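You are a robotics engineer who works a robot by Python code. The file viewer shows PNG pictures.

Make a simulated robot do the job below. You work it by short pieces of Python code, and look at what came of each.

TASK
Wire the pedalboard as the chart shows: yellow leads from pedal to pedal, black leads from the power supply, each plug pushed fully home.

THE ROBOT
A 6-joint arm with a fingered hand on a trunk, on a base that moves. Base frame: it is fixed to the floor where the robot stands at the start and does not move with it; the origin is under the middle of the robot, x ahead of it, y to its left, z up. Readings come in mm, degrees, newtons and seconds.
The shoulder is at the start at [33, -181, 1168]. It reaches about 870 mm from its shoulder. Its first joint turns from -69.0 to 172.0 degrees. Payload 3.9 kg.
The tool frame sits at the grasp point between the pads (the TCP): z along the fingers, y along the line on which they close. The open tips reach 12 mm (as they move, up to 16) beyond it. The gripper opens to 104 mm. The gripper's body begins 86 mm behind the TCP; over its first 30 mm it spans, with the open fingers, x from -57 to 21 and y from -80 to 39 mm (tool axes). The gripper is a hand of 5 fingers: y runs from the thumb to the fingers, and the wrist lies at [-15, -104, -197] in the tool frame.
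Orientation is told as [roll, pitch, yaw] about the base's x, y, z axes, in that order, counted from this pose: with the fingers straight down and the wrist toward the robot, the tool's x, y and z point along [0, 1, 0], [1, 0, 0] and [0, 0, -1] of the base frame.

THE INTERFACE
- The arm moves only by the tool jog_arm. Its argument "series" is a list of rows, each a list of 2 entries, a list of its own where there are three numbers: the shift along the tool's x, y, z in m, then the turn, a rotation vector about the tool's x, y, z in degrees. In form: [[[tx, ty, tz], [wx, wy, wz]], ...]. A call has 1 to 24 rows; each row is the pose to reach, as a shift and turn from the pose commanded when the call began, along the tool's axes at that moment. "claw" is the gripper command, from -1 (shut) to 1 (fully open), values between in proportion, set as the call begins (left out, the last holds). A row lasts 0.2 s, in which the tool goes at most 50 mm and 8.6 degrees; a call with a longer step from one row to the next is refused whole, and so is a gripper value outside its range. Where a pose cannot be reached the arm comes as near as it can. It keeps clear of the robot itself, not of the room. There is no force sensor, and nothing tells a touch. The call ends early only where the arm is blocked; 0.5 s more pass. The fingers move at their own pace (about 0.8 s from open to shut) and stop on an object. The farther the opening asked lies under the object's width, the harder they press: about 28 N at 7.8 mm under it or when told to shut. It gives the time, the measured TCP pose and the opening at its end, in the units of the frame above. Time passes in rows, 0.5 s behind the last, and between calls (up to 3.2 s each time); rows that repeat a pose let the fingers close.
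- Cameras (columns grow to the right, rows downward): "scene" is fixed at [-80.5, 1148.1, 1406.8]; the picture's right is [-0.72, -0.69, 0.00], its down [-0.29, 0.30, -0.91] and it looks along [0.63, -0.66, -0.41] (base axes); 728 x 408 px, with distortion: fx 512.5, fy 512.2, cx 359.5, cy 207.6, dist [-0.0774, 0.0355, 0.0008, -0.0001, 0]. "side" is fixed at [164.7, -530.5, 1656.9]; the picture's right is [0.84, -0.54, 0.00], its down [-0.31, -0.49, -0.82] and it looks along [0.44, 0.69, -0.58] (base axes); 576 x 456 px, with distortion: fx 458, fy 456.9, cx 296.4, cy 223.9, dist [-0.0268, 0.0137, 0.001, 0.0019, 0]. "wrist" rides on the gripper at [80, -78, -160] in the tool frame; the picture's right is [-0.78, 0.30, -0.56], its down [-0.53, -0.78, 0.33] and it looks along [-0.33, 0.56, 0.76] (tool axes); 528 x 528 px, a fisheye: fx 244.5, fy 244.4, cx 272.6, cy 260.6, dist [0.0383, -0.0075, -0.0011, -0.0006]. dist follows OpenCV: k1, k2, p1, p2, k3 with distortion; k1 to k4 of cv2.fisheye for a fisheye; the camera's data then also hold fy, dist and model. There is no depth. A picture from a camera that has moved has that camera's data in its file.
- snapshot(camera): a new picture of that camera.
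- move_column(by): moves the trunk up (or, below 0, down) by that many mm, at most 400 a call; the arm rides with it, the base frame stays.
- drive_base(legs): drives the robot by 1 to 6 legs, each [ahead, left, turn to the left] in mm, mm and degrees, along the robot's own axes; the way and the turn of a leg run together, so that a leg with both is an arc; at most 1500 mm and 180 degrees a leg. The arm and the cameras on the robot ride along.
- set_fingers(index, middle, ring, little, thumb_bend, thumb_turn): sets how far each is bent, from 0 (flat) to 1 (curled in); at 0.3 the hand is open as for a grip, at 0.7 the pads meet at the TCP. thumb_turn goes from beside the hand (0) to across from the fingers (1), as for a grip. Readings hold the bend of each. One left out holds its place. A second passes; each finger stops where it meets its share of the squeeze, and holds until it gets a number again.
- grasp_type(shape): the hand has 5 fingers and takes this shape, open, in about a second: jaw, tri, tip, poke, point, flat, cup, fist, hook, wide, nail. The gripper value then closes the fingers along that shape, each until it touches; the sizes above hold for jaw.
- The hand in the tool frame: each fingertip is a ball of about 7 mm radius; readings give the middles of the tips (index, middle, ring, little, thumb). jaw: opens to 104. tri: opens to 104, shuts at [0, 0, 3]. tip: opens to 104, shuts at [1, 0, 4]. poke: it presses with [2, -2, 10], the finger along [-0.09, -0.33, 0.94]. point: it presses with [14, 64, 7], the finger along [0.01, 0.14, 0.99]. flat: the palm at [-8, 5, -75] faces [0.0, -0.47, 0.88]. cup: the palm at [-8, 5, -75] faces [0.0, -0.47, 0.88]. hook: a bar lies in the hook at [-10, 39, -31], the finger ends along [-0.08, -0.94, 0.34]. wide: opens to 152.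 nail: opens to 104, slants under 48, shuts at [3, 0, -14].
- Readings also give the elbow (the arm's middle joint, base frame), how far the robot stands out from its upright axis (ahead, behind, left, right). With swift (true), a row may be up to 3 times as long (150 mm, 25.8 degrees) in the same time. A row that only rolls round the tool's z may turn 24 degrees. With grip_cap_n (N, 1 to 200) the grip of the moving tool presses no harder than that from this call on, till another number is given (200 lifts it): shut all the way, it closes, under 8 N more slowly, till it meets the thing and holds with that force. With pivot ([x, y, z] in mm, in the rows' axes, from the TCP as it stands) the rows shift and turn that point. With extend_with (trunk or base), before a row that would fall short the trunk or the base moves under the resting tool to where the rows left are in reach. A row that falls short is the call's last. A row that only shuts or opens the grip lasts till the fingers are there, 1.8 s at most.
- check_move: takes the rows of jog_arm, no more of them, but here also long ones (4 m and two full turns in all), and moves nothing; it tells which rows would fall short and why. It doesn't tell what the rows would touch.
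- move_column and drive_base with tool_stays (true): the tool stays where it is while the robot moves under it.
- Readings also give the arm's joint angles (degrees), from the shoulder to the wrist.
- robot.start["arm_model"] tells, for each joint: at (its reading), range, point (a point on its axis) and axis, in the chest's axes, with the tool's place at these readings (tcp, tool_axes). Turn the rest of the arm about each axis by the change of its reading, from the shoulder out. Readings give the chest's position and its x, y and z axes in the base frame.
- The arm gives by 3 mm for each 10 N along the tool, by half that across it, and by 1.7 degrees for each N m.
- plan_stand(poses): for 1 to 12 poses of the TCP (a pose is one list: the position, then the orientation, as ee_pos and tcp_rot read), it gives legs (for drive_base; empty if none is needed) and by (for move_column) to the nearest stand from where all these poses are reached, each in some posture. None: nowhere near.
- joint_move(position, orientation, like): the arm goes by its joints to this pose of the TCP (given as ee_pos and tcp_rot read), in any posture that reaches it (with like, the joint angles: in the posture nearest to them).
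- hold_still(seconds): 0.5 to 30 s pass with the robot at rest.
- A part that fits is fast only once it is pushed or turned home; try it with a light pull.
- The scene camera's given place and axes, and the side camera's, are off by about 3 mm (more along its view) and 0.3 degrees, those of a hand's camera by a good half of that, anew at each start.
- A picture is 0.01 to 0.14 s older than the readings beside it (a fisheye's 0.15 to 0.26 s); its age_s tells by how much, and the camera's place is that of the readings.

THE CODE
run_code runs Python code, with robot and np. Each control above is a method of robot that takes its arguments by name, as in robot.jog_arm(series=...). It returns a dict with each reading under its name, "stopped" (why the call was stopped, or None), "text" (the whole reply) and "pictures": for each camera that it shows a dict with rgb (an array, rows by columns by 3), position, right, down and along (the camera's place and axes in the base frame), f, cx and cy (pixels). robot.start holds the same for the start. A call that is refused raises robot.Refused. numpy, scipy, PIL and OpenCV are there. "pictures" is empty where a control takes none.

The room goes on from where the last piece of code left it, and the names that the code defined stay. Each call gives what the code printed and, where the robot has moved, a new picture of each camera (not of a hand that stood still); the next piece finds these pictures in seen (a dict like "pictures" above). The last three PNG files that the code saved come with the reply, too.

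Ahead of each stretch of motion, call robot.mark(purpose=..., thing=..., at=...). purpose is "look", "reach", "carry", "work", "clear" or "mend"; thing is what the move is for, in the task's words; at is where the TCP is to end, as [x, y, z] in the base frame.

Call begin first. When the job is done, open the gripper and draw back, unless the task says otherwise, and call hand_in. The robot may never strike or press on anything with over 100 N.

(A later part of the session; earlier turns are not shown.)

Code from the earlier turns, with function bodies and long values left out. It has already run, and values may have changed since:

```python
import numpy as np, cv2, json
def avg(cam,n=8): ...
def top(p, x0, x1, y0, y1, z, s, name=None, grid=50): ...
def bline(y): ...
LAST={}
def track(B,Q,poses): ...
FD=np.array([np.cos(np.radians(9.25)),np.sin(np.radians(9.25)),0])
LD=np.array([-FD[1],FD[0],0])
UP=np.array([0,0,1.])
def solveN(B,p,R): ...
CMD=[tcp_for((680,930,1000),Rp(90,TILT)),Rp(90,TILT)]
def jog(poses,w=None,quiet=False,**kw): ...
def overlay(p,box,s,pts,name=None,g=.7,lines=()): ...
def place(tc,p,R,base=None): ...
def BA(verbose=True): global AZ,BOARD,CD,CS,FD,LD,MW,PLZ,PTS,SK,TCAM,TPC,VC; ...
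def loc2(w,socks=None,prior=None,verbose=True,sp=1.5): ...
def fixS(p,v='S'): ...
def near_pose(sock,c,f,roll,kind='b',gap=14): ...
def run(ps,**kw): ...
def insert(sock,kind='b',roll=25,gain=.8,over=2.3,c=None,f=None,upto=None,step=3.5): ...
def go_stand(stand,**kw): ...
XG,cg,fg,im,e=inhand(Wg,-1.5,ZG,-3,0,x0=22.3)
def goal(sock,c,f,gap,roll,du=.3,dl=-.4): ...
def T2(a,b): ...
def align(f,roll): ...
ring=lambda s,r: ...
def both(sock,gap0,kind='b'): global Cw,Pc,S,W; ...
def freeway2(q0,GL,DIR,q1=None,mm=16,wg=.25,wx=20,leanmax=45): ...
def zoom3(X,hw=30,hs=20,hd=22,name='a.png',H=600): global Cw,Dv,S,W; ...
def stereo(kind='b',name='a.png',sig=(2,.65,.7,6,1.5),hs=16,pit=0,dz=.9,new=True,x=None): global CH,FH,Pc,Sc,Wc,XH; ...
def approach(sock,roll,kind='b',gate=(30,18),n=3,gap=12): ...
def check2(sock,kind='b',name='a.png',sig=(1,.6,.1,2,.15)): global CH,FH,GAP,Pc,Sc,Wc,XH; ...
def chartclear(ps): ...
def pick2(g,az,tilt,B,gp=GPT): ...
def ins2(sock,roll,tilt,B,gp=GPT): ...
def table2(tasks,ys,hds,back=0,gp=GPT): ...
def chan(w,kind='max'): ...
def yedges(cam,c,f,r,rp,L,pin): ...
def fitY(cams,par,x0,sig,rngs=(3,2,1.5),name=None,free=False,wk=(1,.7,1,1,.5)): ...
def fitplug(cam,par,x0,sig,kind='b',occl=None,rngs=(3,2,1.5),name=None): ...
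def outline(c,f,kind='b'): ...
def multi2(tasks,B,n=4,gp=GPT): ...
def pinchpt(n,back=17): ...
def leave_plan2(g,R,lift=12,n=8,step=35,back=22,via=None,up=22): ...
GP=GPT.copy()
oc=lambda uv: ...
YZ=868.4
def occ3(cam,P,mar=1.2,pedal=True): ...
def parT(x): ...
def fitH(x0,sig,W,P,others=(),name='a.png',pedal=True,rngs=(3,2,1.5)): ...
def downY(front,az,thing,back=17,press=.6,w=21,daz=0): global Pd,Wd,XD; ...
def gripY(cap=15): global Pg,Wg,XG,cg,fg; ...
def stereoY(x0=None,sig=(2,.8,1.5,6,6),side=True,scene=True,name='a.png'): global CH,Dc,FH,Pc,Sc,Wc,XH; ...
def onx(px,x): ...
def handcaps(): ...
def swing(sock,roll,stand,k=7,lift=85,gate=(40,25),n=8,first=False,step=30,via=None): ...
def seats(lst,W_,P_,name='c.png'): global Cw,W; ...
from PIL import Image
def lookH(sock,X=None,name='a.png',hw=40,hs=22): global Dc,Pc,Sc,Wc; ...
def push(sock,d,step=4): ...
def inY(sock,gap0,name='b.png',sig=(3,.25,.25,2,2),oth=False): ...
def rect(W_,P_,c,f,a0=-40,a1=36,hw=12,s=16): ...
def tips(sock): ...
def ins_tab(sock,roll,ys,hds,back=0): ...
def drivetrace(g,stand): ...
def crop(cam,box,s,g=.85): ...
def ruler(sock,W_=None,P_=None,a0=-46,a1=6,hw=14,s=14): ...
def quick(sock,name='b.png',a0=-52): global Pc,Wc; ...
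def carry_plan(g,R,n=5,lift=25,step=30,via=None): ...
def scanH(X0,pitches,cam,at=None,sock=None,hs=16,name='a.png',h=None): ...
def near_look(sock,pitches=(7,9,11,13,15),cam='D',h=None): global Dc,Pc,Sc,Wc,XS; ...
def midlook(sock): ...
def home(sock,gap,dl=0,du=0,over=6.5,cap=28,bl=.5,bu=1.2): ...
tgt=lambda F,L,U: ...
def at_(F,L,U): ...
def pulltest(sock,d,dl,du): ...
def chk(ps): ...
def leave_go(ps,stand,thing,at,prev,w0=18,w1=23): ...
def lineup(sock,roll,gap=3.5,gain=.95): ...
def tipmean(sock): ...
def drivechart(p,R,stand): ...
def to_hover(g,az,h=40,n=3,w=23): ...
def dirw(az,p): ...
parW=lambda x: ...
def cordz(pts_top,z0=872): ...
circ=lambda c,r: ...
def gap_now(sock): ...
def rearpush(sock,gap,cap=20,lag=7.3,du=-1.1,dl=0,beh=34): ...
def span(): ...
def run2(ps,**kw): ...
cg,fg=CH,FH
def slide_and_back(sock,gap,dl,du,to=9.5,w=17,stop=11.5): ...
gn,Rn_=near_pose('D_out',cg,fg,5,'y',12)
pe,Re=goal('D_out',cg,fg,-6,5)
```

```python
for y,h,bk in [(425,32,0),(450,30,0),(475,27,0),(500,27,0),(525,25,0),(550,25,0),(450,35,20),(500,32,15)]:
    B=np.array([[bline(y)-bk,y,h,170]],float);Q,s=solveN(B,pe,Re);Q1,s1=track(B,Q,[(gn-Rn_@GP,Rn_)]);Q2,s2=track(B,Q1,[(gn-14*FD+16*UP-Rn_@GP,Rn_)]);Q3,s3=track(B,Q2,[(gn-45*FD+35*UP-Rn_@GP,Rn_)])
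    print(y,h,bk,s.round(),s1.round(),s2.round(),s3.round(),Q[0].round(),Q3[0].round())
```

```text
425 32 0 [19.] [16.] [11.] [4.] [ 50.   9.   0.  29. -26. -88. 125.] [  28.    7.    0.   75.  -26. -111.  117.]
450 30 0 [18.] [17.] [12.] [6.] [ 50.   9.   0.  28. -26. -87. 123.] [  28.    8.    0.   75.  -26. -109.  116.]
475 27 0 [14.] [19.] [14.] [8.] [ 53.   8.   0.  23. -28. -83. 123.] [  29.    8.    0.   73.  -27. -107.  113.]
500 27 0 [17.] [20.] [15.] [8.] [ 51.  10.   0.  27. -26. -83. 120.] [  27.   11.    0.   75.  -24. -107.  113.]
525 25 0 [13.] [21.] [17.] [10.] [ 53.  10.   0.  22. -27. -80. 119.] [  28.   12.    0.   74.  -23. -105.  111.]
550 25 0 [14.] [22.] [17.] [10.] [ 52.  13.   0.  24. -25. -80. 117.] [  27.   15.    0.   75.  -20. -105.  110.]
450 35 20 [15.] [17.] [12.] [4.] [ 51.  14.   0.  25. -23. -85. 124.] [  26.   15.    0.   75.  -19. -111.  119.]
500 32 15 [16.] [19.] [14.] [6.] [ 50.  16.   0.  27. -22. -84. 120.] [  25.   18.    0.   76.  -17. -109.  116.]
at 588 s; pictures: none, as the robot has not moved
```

```python
stand=(bline(465),465,31)
ps,at=swing('D_out',5,stand,k=6,lift=15,gate=(55,35),first=True,via=None)
chk(ps);print(drivetrace(ps[-1][0]+ps[-1][1]@GP,stand),drivechart(*ps[-1],stand))
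```

```text
[  25.73   10.78    0.     77.73  -24.09 -111.5   114.89] 3.5002753223118503
   [565. -43. 900.] FLU [-361. -628.   -2.] az 100 lean 15 xz 0.21
   [572. -37. 911.] FLU [-354. -623.    9.] az 86 lean 19 xz 0.19
   [579. -32. 920.] FLU [-346. -619.   18.] az 68 lean 22 xz 0.14
   [586. -27. 927.] FLU [-338. -615.   25.] az 50 lean 22 xz 0.08
   [593. -21. 932.] FLU [-330. -611.   30.] az 29 lean 20 xz 0.03
   [597. -15. 934.] FLU [-325. -605.   33.] az 8 lean 16 xz 0.03
   [596.  -6. 935.] FLU [-324. -596.   34.] az 348 lean 11 xz 0.06
   [589.   8. 937.] FLU [-329. -582.   35.] az 329 lean 10 xz 0.16
17 (array([  22.,   23.,    0.,   84.,    1., -102.,   79.]), np.float64(12.8)) chart 244
after drive [766.41 327.36 934.5 ] [-102.65 -295.1    32.86]
every row is in reach
[[-325.0, -605.0, 33.0], [-272.0, -550.0, 33.0], [-223.0, -491.0, 33.0], [-178.0, -428.0, 33.0], [-138.0, -363.0, 33.0], [-103.0, -295.0, 33.0]] 81
at 588 s; pictures: scene, wrist, side
```

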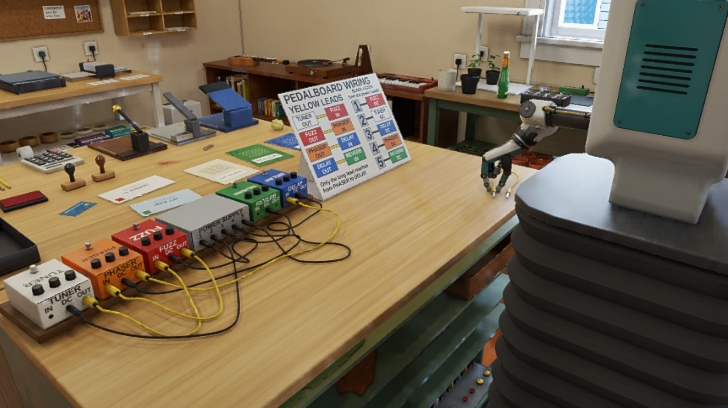

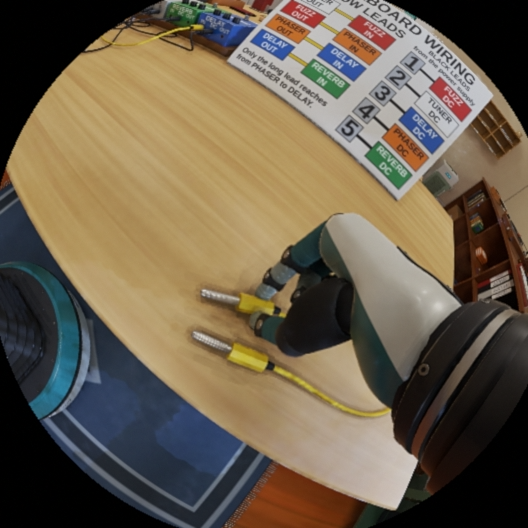

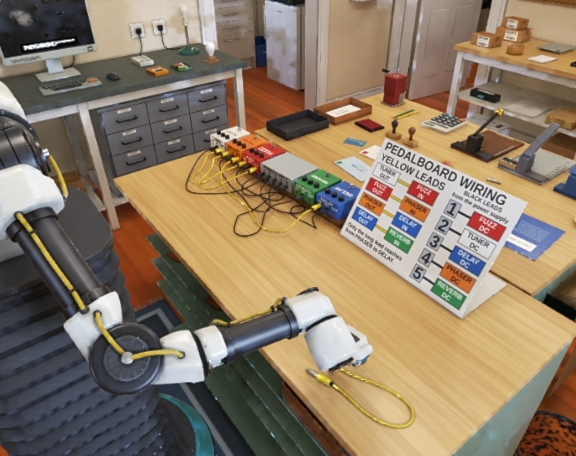

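```python
ps,at=swing('D_out',5,stand,k=5,lift=15,gate=(60,35),first=True,via=None)
dc=drivechart(*ps[-1],stand);print(dc);assert dc>55
robot.mark(purpose='carry',thing='yellow plug to delay out',at=[float(v) for v in at])
r=run2(ps);print(np.array(LAST['fingertips'])[[0,4]].tolist());assert span()>17 and not r['stopped']
go_stand(stand);print(span(),np.array(LAST['fingertips'])[[0,4]].tolist())
Wc=avg('wrist',6);Pc=loc2(Wc);XH,CH,FH=fitH(XG,(2,2,1,8,3),Wc,Pc)
```

```text
[  24.84   10.71    0.     79.11  -24.15 -112.04  114.84] 2.9552774171843907
   [565. -42. 900.] FLU [-361. -628.   -2.] az 101 lean 14 xz 0.21
   [570. -36. 911.] FLU [-355. -623.    9.] az 86 lean 19 xz 0.19
   [577. -31. 920.] FLU [-347. -619.   18.] az 69 lean 21 xz 0.14
   [584. -26. 927.] FLU [-339. -615.   25.] az 50 lean 22 xz 0.08
   [591. -20. 932.] FLU [-332. -610.   30.] az 30 lean 20 xz 0.04
   [595. -14. 934.] FLU [-327. -604.   33.] az 9 lean 16 xz 0.03
   [593.  -5. 935.] FLU [-327. -595.   34.] az 348 lean 11 xz 0.07
   [584.  10. 937.] FLU [-334. -579.   35.] az 329 lean 10 xz 0.16
15 (array([ 19.,  29.,   0.,  87.,  14., -96.,  61.]), np.float64(18.6)) chart 245
after drive [763.24 319.28 931.86] [-107.08 -302.57   30.23]
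69
15 (array([ 19.,  29.,   0.,  87.,  14., -96.,  61.]), np.float64(18.6))
t 591.8 stopped None pos [590.4 -24.5 935.9] err(F,L,U) [-0.47 -2.33  0.31] rot [-0.09  0.31 -0.09] w 8.7 q [19.2, 28.7, 0.0, 86.8, 13.4, -96.4, 60.6]
span 22.91418774471397
[[1.2, 8.5, 3.9], [0.8, -14.4, 3.2]]
{'time': 594.0, 'stopped': None, 'ee_pos': [761.9, 318.6, 934.5], 'tcp_rot': [2.1, 19.5, -33.1], 'width': 8.7, 'joint angles': [18.9, 28.8, 0.0, 87.2, 13.5, -96.3, 60.8], 'robot x, y, heading': [140.6, 461.9, 30.9]}
cmd-read [-0.2  -1.73  0.36]
22.91418774471397 [[1.2, 8.5, 3.9], [0.8, -14.4, 3.2]]
loc-read [ 0.19 -0.96  1.18  0.07 -0.01 -0.02] | loc-cmd FLU [1.75 0.34 1.91] [0.07 0.04 0.04] | socks 2 0.16 knobs 6 0.14
d,y,h,yaw,pitch [18.26 -2.96  0.75  1.32 12.35  6.3   2.77] 0.18
at 594 s; pictures: scene, wrist, side, a.png
```

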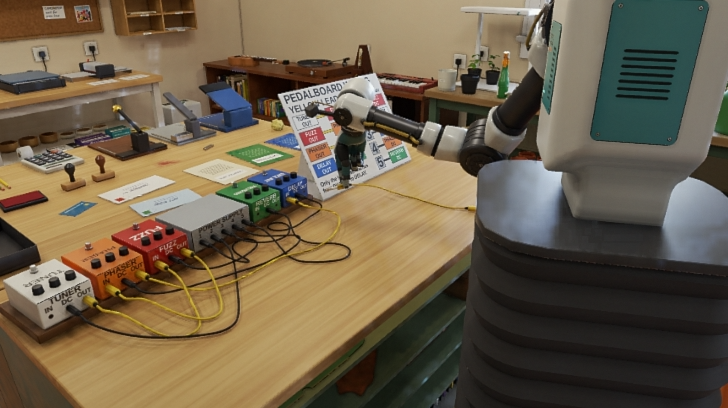

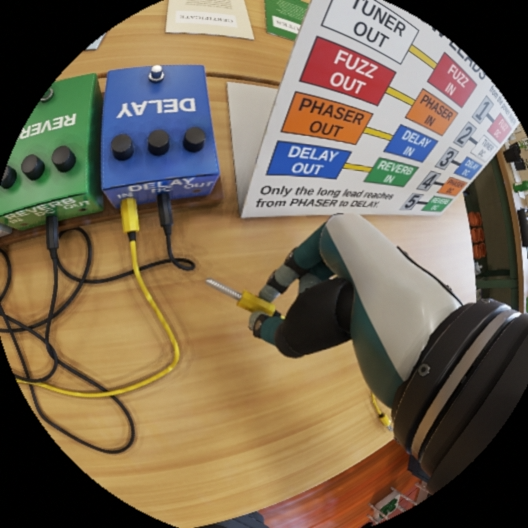

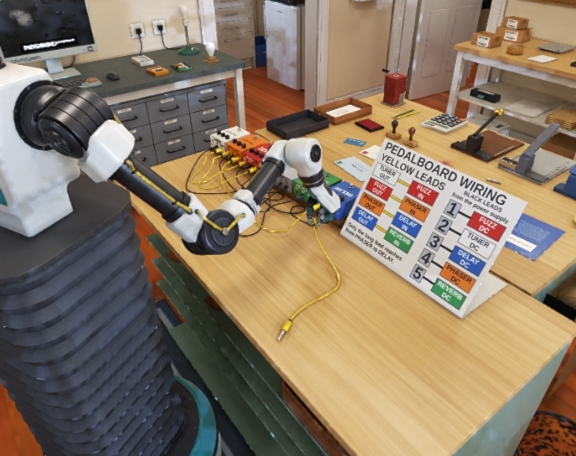

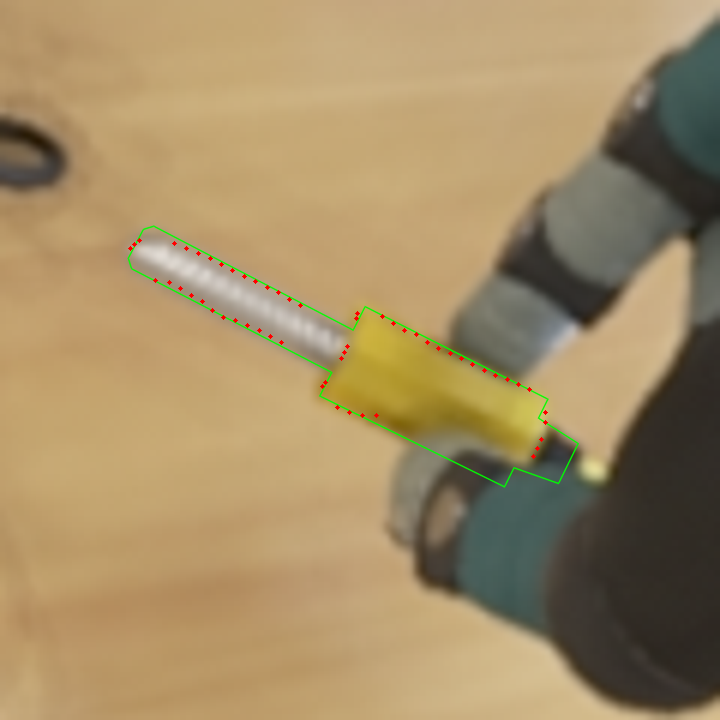

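```python
Sc=fixS(avg('scene',8));Dc=fixS(avg('side',8),'D')
XS=scanH(XH,(6,9,12,15,18),Sc,None,hs=18,name='a.png')
top(Dc,440,900,20,420,YZ,2.4,'b.png',grid=50)
cg,fg=CH,FH
ps=approach('D_out',5,kind='y',gate=(16,16),n=3,gap=8);print(chartclear(ps))
```

```text
[18.52 -2.63  0.75 -1.95  6.    6.    2.68] 0.197
[18.4  -2.68  0.75 -0.59  9.    6.05  2.72] 0.196
[18.26 -2.85  0.75  0.99 12.    6.2   2.76] 0.178
[18.14 -2.88  0.75  2.41 15.    6.24  2.79] 0.188
[18.05 -2.9   0.74  3.86 18.    6.26  2.82] 0.228
   [778. 328. 925.] FLU [ -91. -296.   24.] az 39 lean 15 xz 0.06
   [789. 338. 921.] FLU [ -79. -288.   19.] az 23 lean 12 xz 0.12
   [792. 351. 917.] FLU [ -74. -276.   15.] az 9 lean 13 xz 0.22
   [808. 353. 901.] FLU [ -58. -276.   -1.] az 9 lean 13 xz 0.22
(array([ 30.,  12.,   0.,  64., -24., -92., 108.]), np.float64(18.6)) [(array([ 39.64,  12.07,   0.  ,  47.01, -24.74, -84.44, 109.51]), np.float64(30.55927102305357))]
[69, 67, 65, 66, 67, 71, 75, 67, 56]
at 594 s; pictures: a.png, b.png
```

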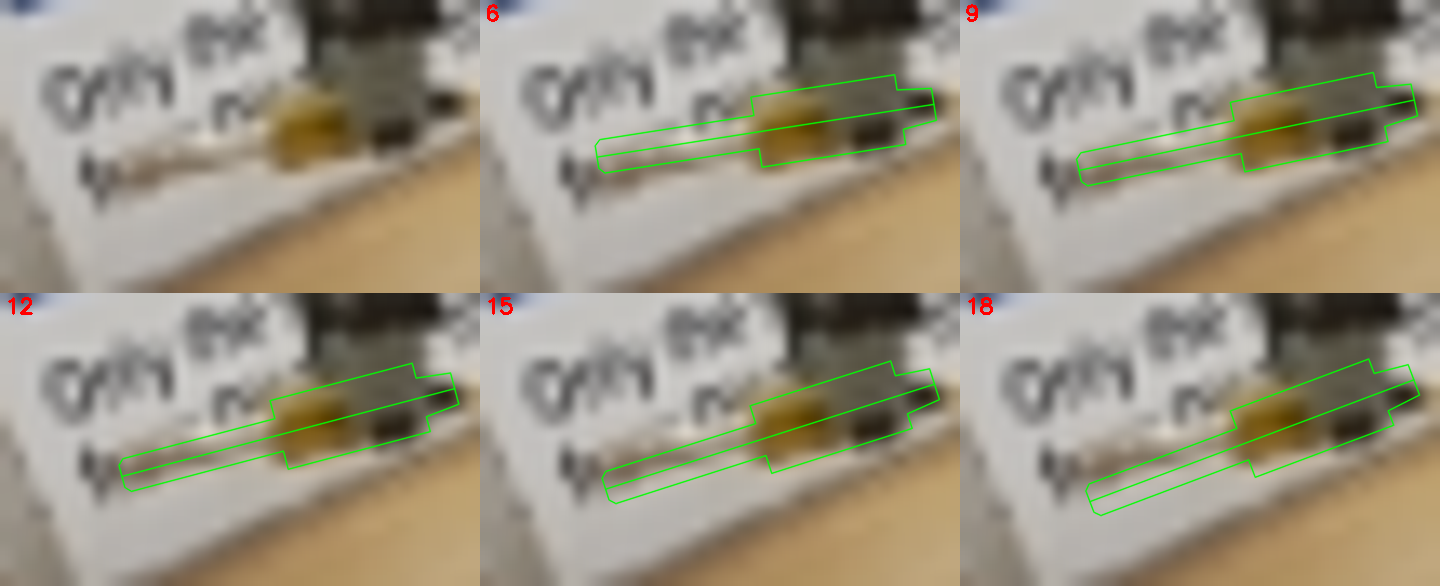

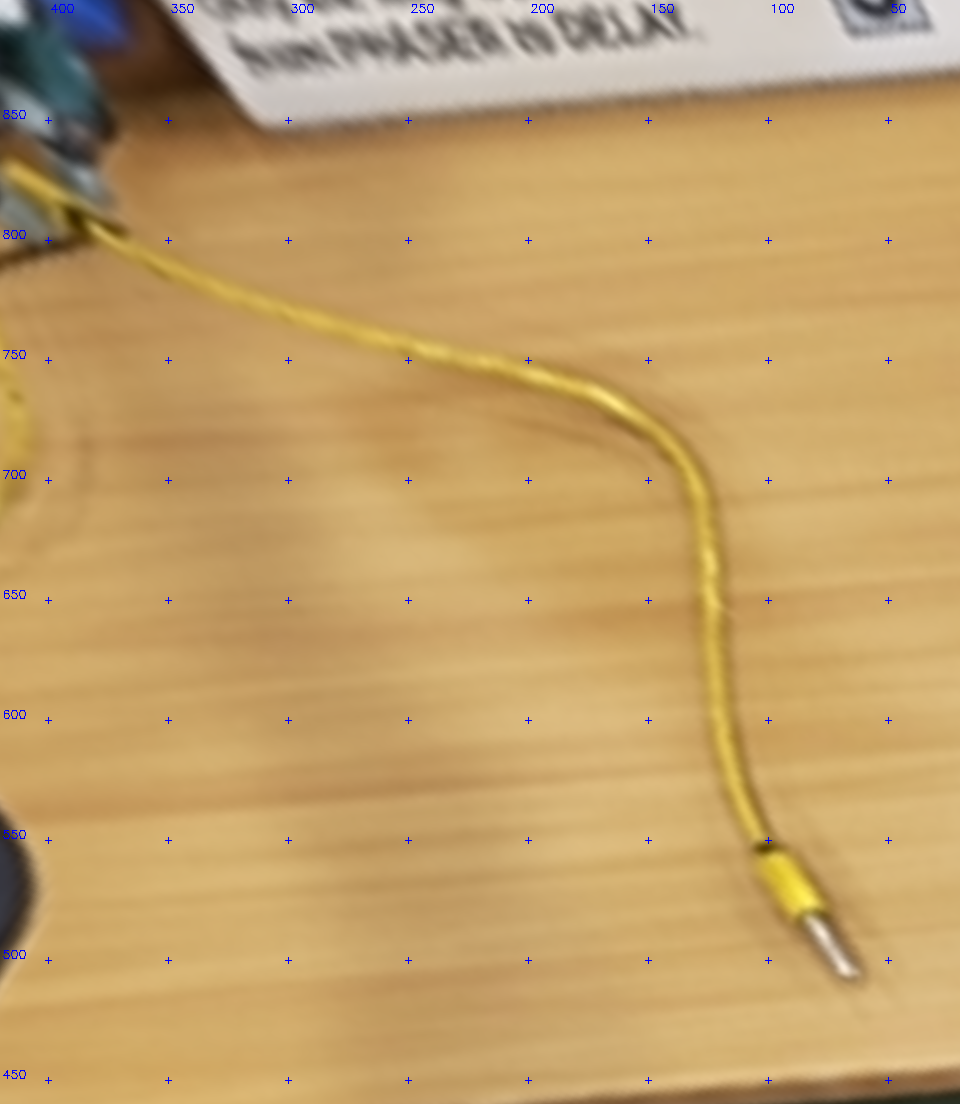

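```python
XH=np.array([18.3,-2.8,.75,-2.5,11]);CH,FH=parT(XH);cg,fg=CH,FH
ps=approach('D_out',5,kind='y',gate=(16,16),n=3,gap=9);assert min(chartclear(ps))>40
robot.mark(purpose='carry',thing='yellow plug to delay out',at=[float(v) for v in ps[-1][0]])
run(ps);near_look('D_out',pitches=(7,9,11,13,15))
```

```text
[779. 328. 925.] FLU [ -90. -296.   24.] az 37 lean 16 xz 0.05
   [789. 338. 920.] FLU [ -79. -289.   19.] az 20 lean 12 xz 0.1
   [791. 351. 917.] FLU [ -75. -276.   15.] az 6 lean 12 xz 0.19
   [807. 353. 901.] FLU [ -59. -276.   -1.] az 6 lean 12 xz 0.19
(array([ 32.,  12.,   0.,  61., -24., -94., 111.]), np.float64(16.5)) [(array([ 42.98,  11.73,   0.  ,  41.51, -25.06, -85.66, 112.32]), np.float64(28.837451433886624))]
9 (array([ 32.,  12.,   0.,  61., -24., -94., 111.]), np.float64(16.5))
t 596.4 stopped None pos [804.9 353.  905.8] err(F,L,U) [0.07 0.34 1.17] rot [ 0.02 -0.1   0.09] w 8.7 q [31.6, 11.4, 0.0, 60.8, -24.0, -93.8, 110.6]
loc-read [ 0.92  0.66 -1.    0.02 -0.19  0.01] | loc-cmd FLU [1.85 0.27 0.37] [-0.01 -0.26  0.09] | socks 0  knobs 5 0.32
[[1.2, 8.5, 3.9], [0.8, -14.4, 3.2]]
[18.93 -3.29  0.75 -1.06  7.    6.64  3.46] 0.165 tip [-7.9 -0.9  2.7] dir [-1.6  4.1]
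[18.78 -3.31  0.75 -0.16  9.    6.66  3.49] 0.137 tip [-7.9 -1.5  0.9] dir [-2.4  2.1]
[18.62 -3.31  0.75  0.71 11.    6.67  3.52] 0.139 tip [-8.1 -2.1 -0.8] dir [-3.1 -0. ]
[18.49 -3.32  0.75  1.6  13.    6.68  3.54] 0.154 tip [-8.3 -2.6 -2.6] dir [-3.7 -2.1]
[18.39 -3.33  0.75  2.52 15.    6.7   3.56] 0.155 tip [-8.5 -3.2 -4.3] dir [-4.4 -4.1]
at 596 s; pictures: scene, wrist, side, a.png, b.png, c.png
```

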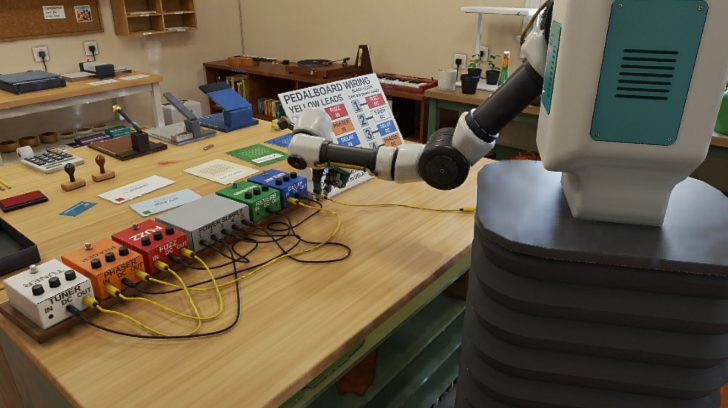

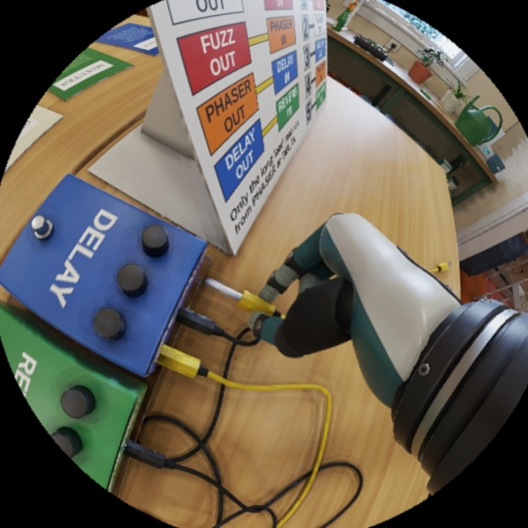

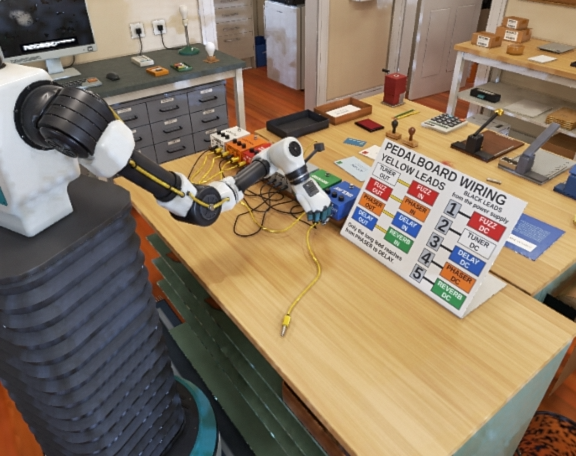

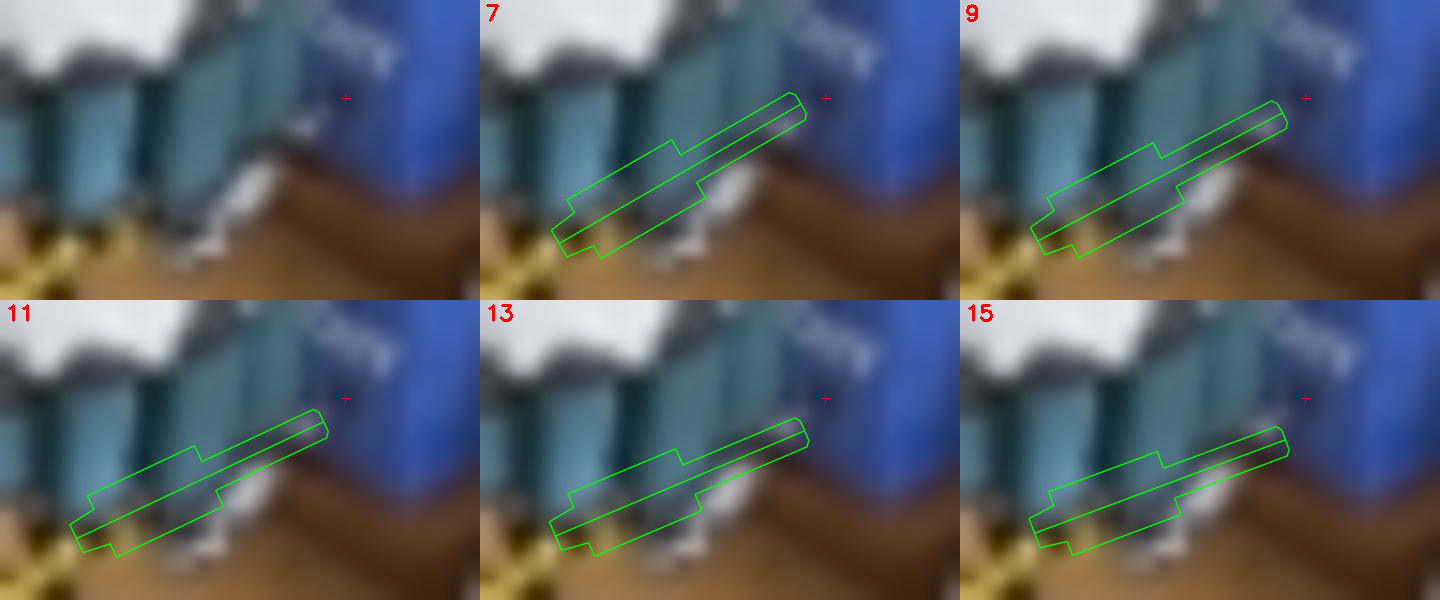

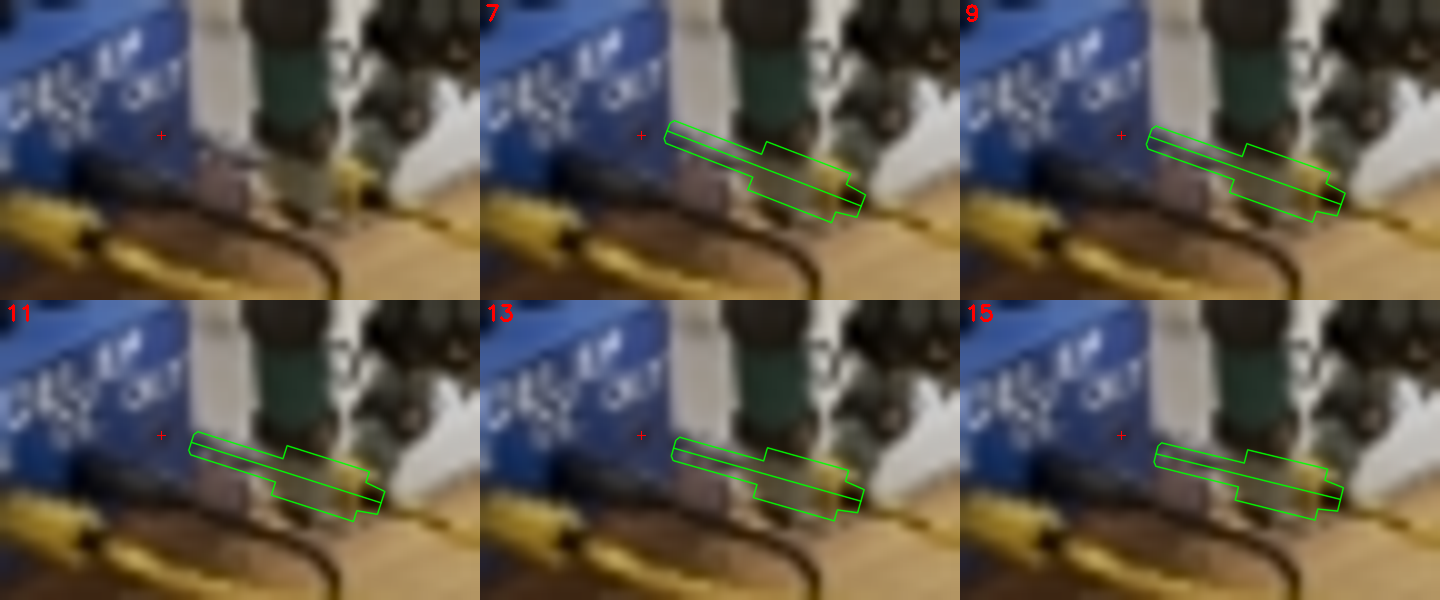

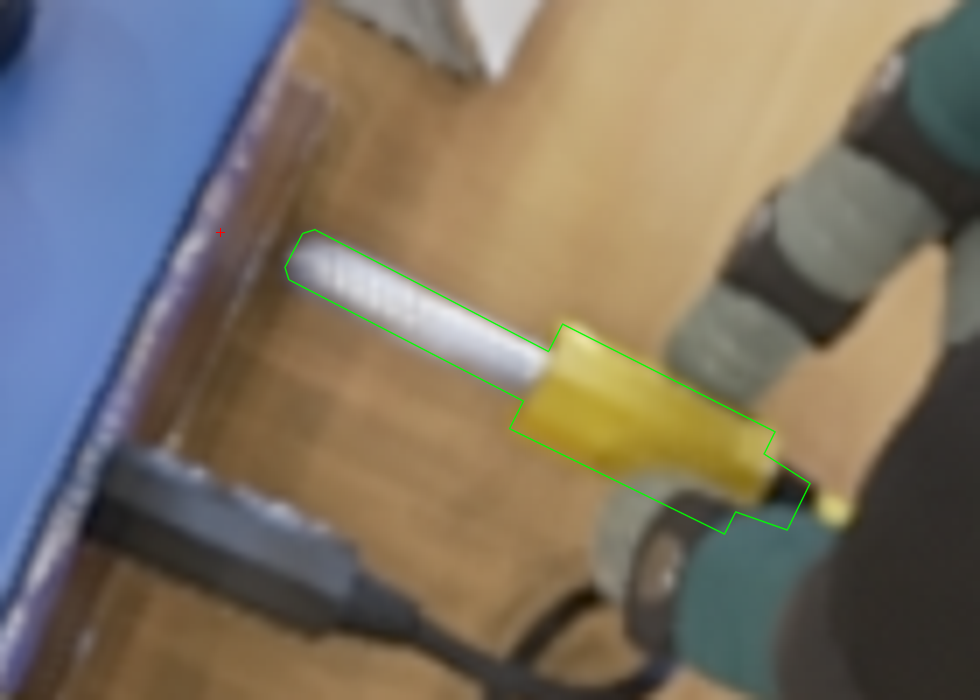

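```python
Cw=place(TCAM,*Pc,Wc)
overlay(Cw,(80,200,260,400),5,[SK['D_out'],SK['D_dc'],SK['D_in']],name='a.png',lines=[outline(SK['D_in'],FD,'y')(Cw),outline(SK['D_dc'],FD,'b')(Cw)])
```

```text
at 596 s; pictures: a.png
```

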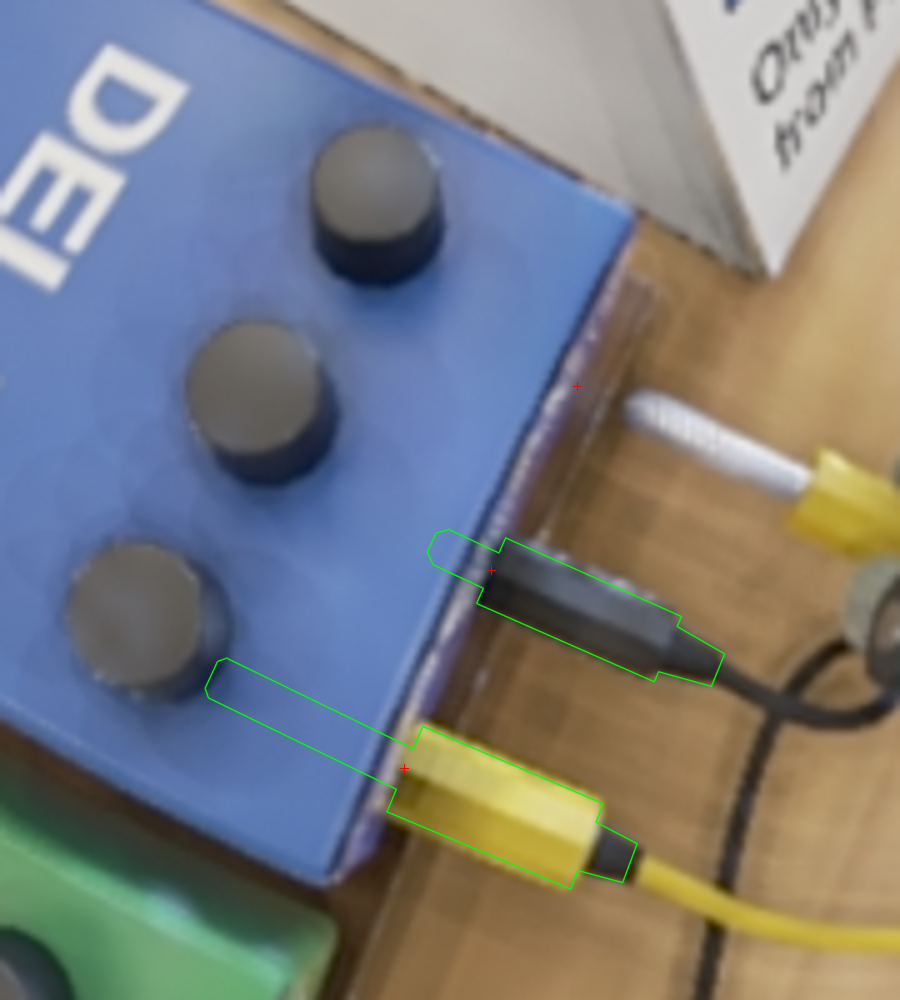

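```python
XH=XS[2]*.85+XS[3]*.15;CH,FH=parT(XH)
insert('D_out',kind='y',roll=5,gain=.88,upto=21,step=4);x=midlook('D_out');print(chartclear([(CMD[0],CMD[1]),(CMD[0]+FD*26,CMD[1])]))
```

```text
5 (array([ 34.,  12.,   0.,  56., -24., -90., 109.]), np.float64(22.8))
t 597.7 stopped None pos [824.3 355.5 905.6] err(F,L,U) [2.23 0.25 0.18] rot [ 0.35  0.03 -0.21] w 8.7 q [34.5, 12.0, 0.0, 56.0, -23.6, -90.0, 108.7]
loc-read [ 0.6  -0.   -0.21 -0.04 -0.82 -0.05] | loc-cmd FLU [ 2.96 -0.41  0.28] [ 0.27 -0.85 -0.19] | socks 0  knobs 5 0.29
tip-socket FLU [10.36 -1.17  0.42] front [-19.84  -0.82   0.12] dir L,U deg [-0.66  0.58]
gap,dl,du,aL,aU [19.9  -0.65  0.06 -0.22 -0.38] 0.15 | pinch d 18.5 axis-pinch (L,U) [ 3.47 -0.06]
i [1.2 8.5 3.9] [-38.24 -12.45  -0.25]
t [  0.8 -14.4   3.2] [-38.87  10.3    2.41]
chest [ 117.9  445.  1348.2]
[42, 20]
at 598 s; pictures: scene, wrist, side, a.png, b.png
```

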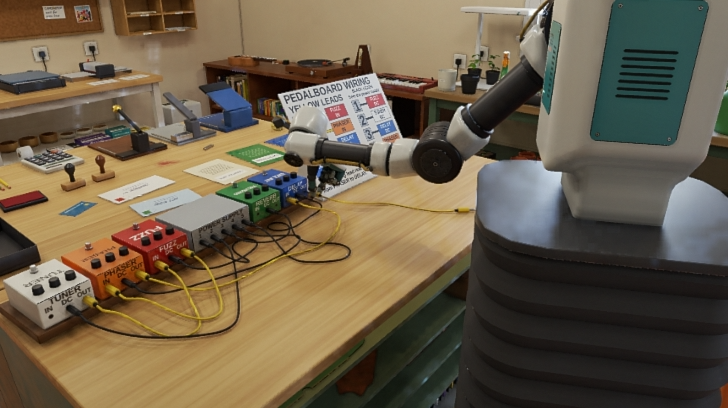

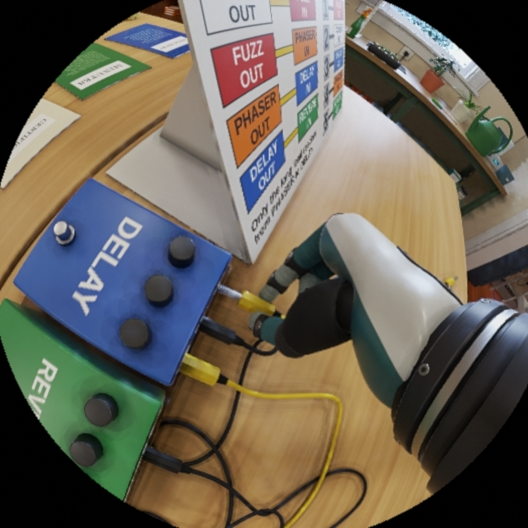

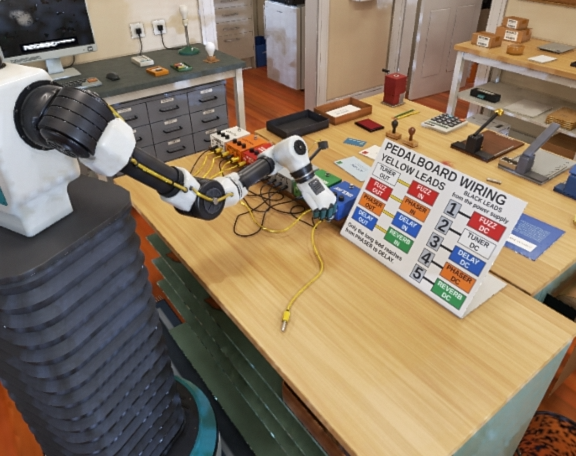

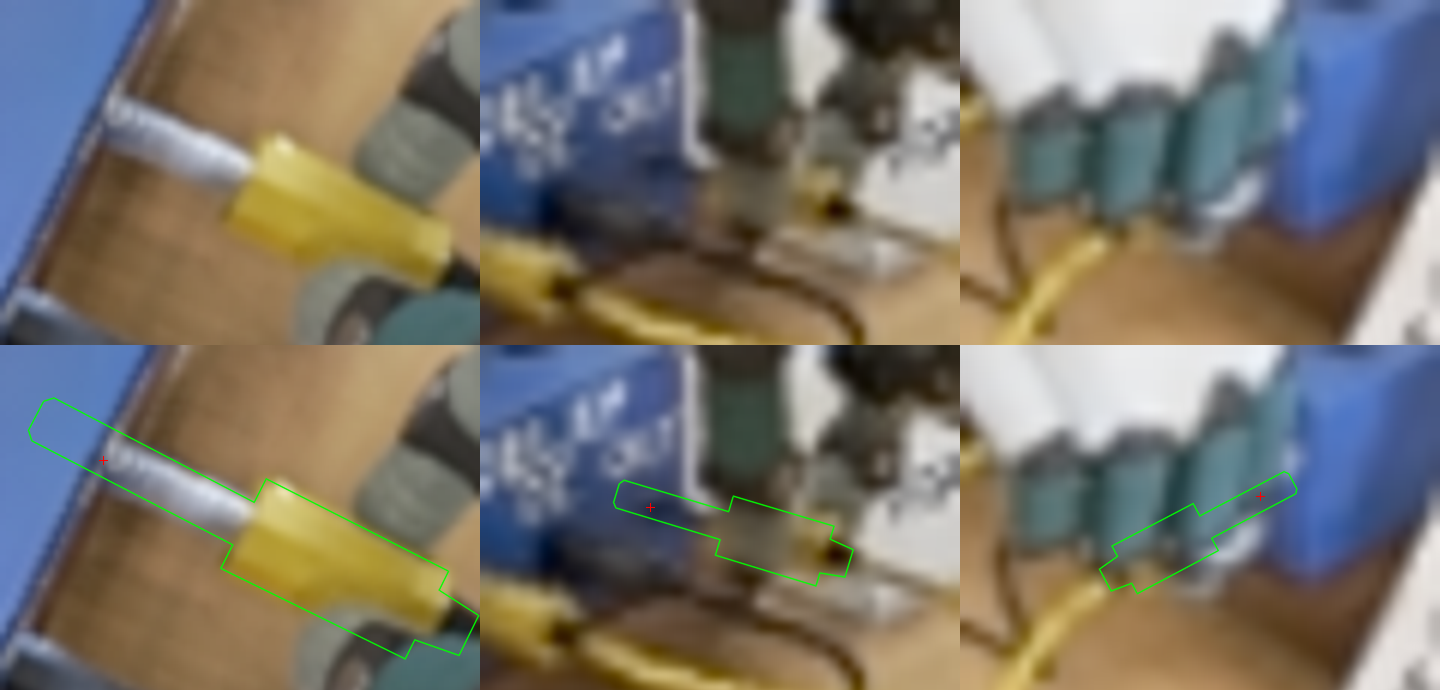

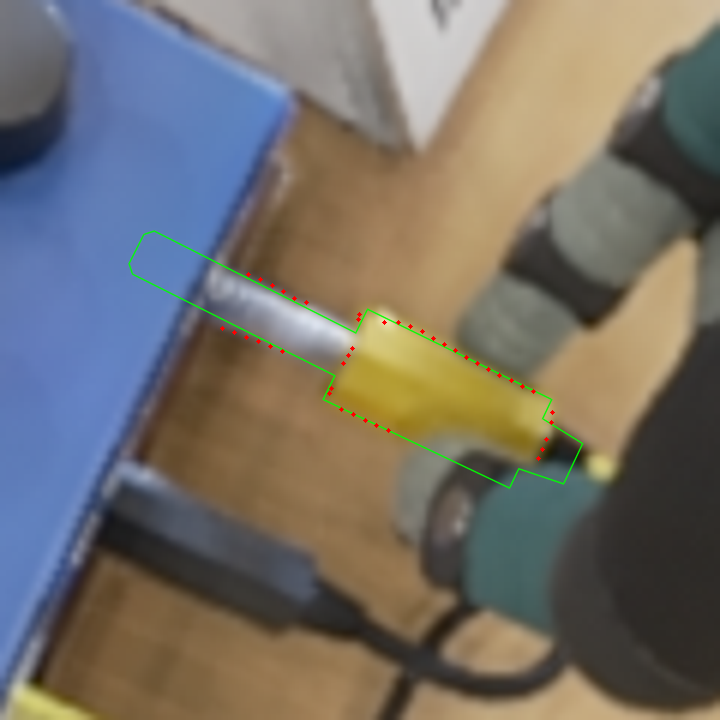

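```python
slide_and_back('D_out',19.9,.7,0)
```

```text
t 598.9 stopped None pos [831.9 356.1 905.8] err(F,L,U) [-0.57 -1.08  0.38] rot [ 0.14  0.1  -0.3 ] w 6.6 q [36.7, 11.9, 0.0, 52.2, -23.9, -88.6, 109.1]
[[9.7, 7.3, 4.5], [0.2, -14.1, 2.6]]
t 600.6 stopped None pos [816.4 358.2 905.5] err(F,L,U) [1.63 1.08 1.46] rot [ 0.17 -0.1  -0.12] w 17.2 q [33.1, 11.5, 0.0, 58.4, -23.8, -91.0, 108.8]
loc-read [ 0.05 -0.54 -0.88  0.06 -0.39 -0.02] | loc-cmd FLU [ 2.69 -0.2   1.13] [ 0.33 -0.53 -0.16] | socks 0  knobs 5 0.28
i [ 2.9 14.4  4.2] [-43.54 -14.99  -1.31]
t [ -1.5 -17.6   3. ] [-48.22  16.83   1.93]
chest [ 119.6  445.3 1347.7]
gap 12.99999999999984 tips [-45.88   0.92   0.31]
at 601 s; pictures: scene, wrist, side, b.png
```

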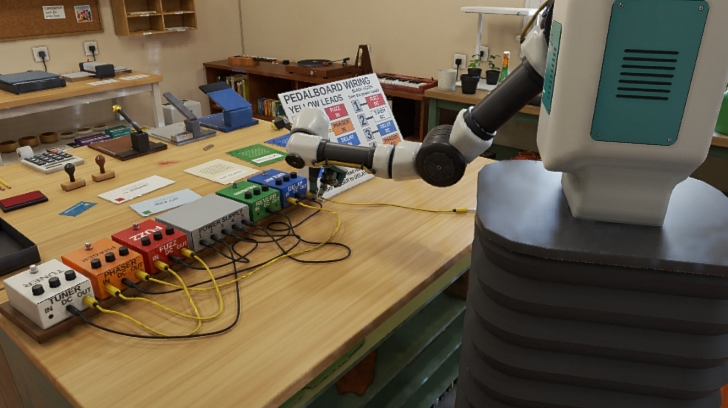

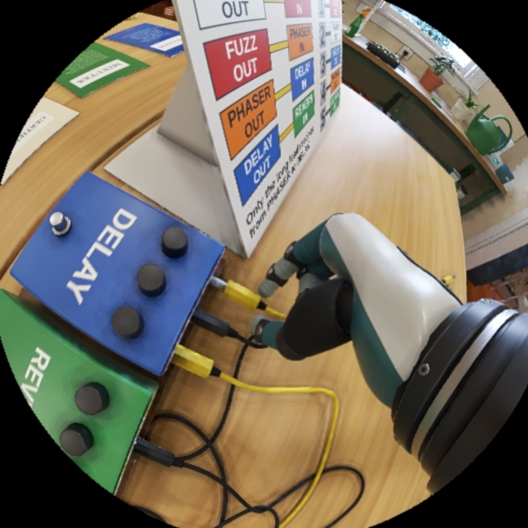

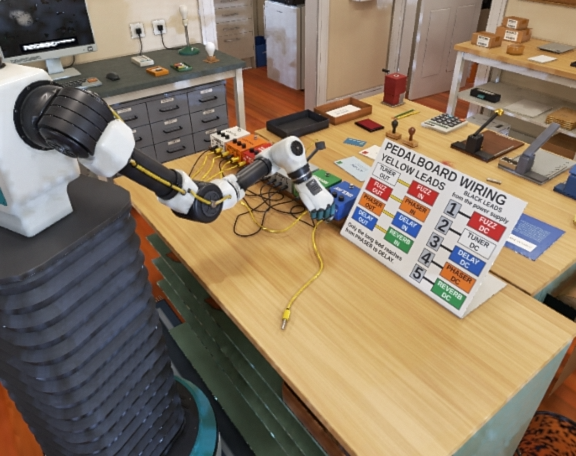

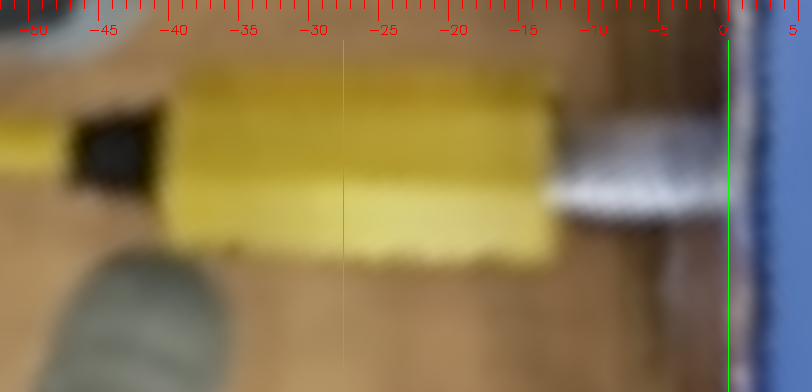

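```python
rearpush('D_out',12.8,beh=35,dl=.3)
```

```text
t 604.4 stopped None pos [831.  357.4 905.6] err(F,L,U) [-4.67 -2.35  0.77] rot [-0.26  0.64 -0.25] w 0.1 q [37.4, 11.7, 0.0, 50.8, -24.3, -88.4, 109.1]
loc-read [-1.23  0.29 -0.13 -0.01 -0.51 -0.13] | loc-cmd FLU [-5.91 -2.24  1.29] [-0.17  0.11 -0.32] | socks 0  knobs 5 0.3
i [0.5 5.1 5.2] [-33.82  -7.41  -0.94]
t [-2.6 -9.8  3.7] [-37.15   7.36   1.22]
chest [ 114.9  443.6 1347.2]
gap 1.9999999999996838
at 605 s; pictures: scene, wrist, side, b.png
```

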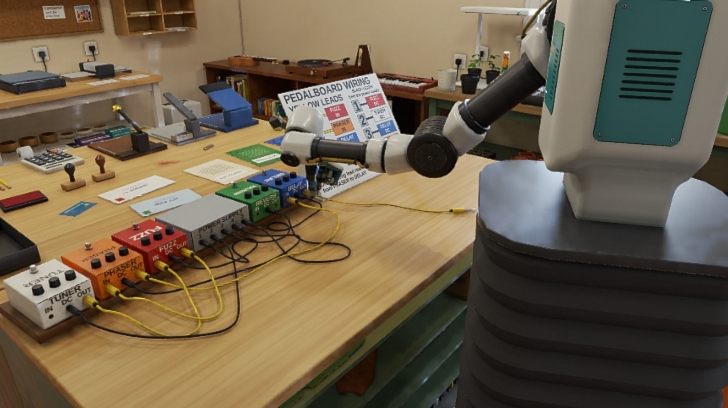

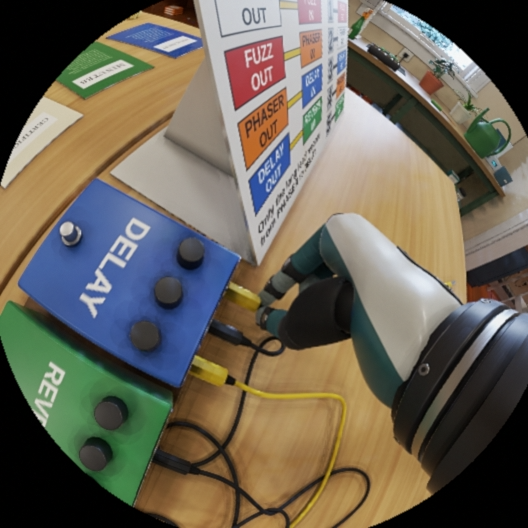

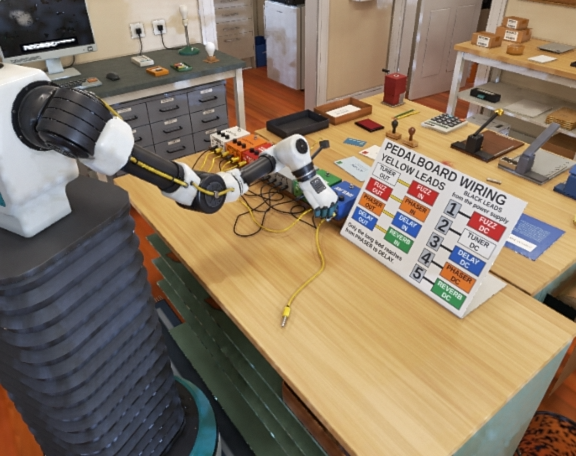

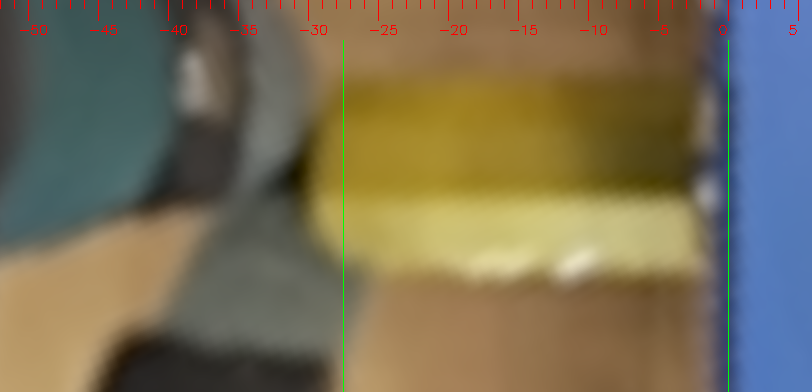

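```python
p0=CMD[0].copy();R=CMD[1]
ps=[(p0+FD*.8-LD*1.2+UP*.4,R),(p0+FD*1.6-LD*2.2+UP*.8,R),(p0+FD*2.2-LD*1.0+UP*.6,R)]
robot.mark(purpose='work',thing='push plug home in D_out',at=[float(v) for v in ps[-1][0]]);print(chartclear(ps))
jog(ps);quick('D_out')
```

```text
[30, 29, 28]
t 605.4 stopped None pos [833.1 357.8 906.3] err(F,L,U) [-4.73 -1.29  0.87] rot [-0.13  0.46 -0.17] w 0.1 q [38.0, 11.8, 0.0, 49.7, -24.2, -87.8, 109.1]
loc-read [-1.23 -0.25 -0.35 -0.08 -0.37 -0.08] | loc-cmd FLU [-5.72 -1.88  0.86] [-0.2   0.12 -0.23] | socks 0  knobs 5 0.28
i [1.2 4.5 3.1] [-31.15  -7.64   1.47]
t [-4.3 -9.   3.8] [-36.44   5.95   0.89]
chest [ 114.7  444.  1347.2]
at 605 s; pictures: scene, wrist, side, b.png
```

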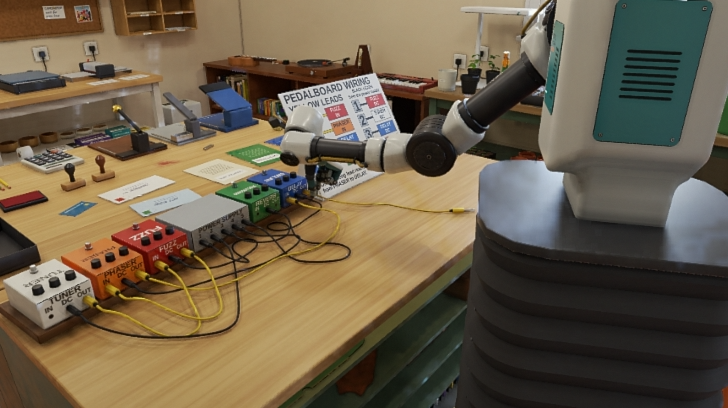

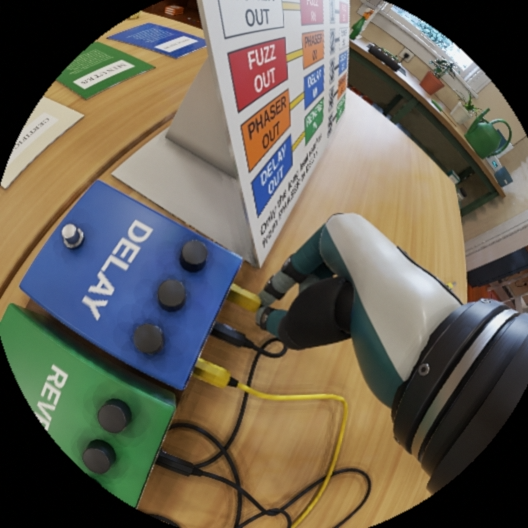

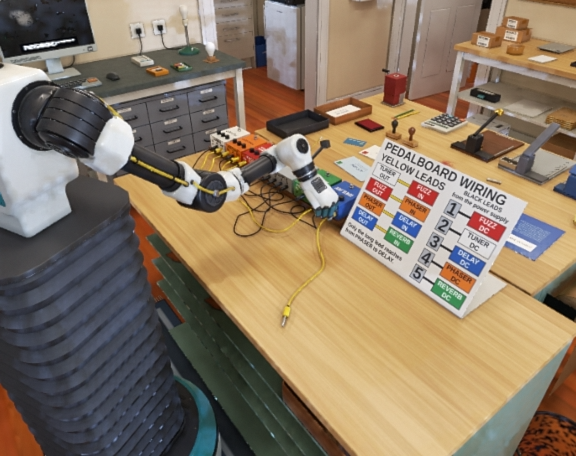

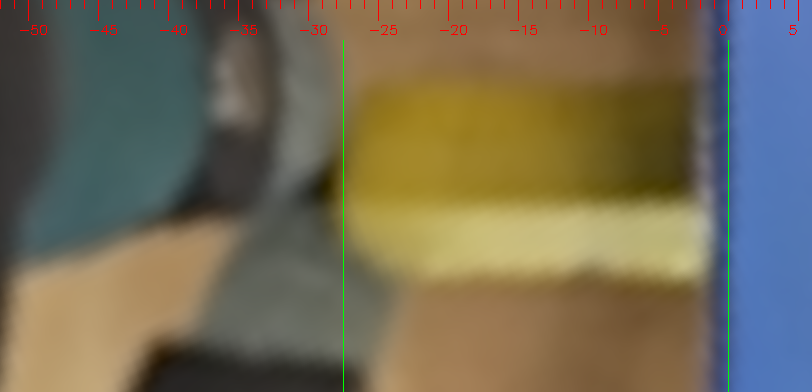

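```python
Image.fromarray(np.vstack([ruler('D_out',a0=-52),ruler('D_in',a0=-52)])).save('a.png')
```

```text
at 605 s; pictures: a.png
```

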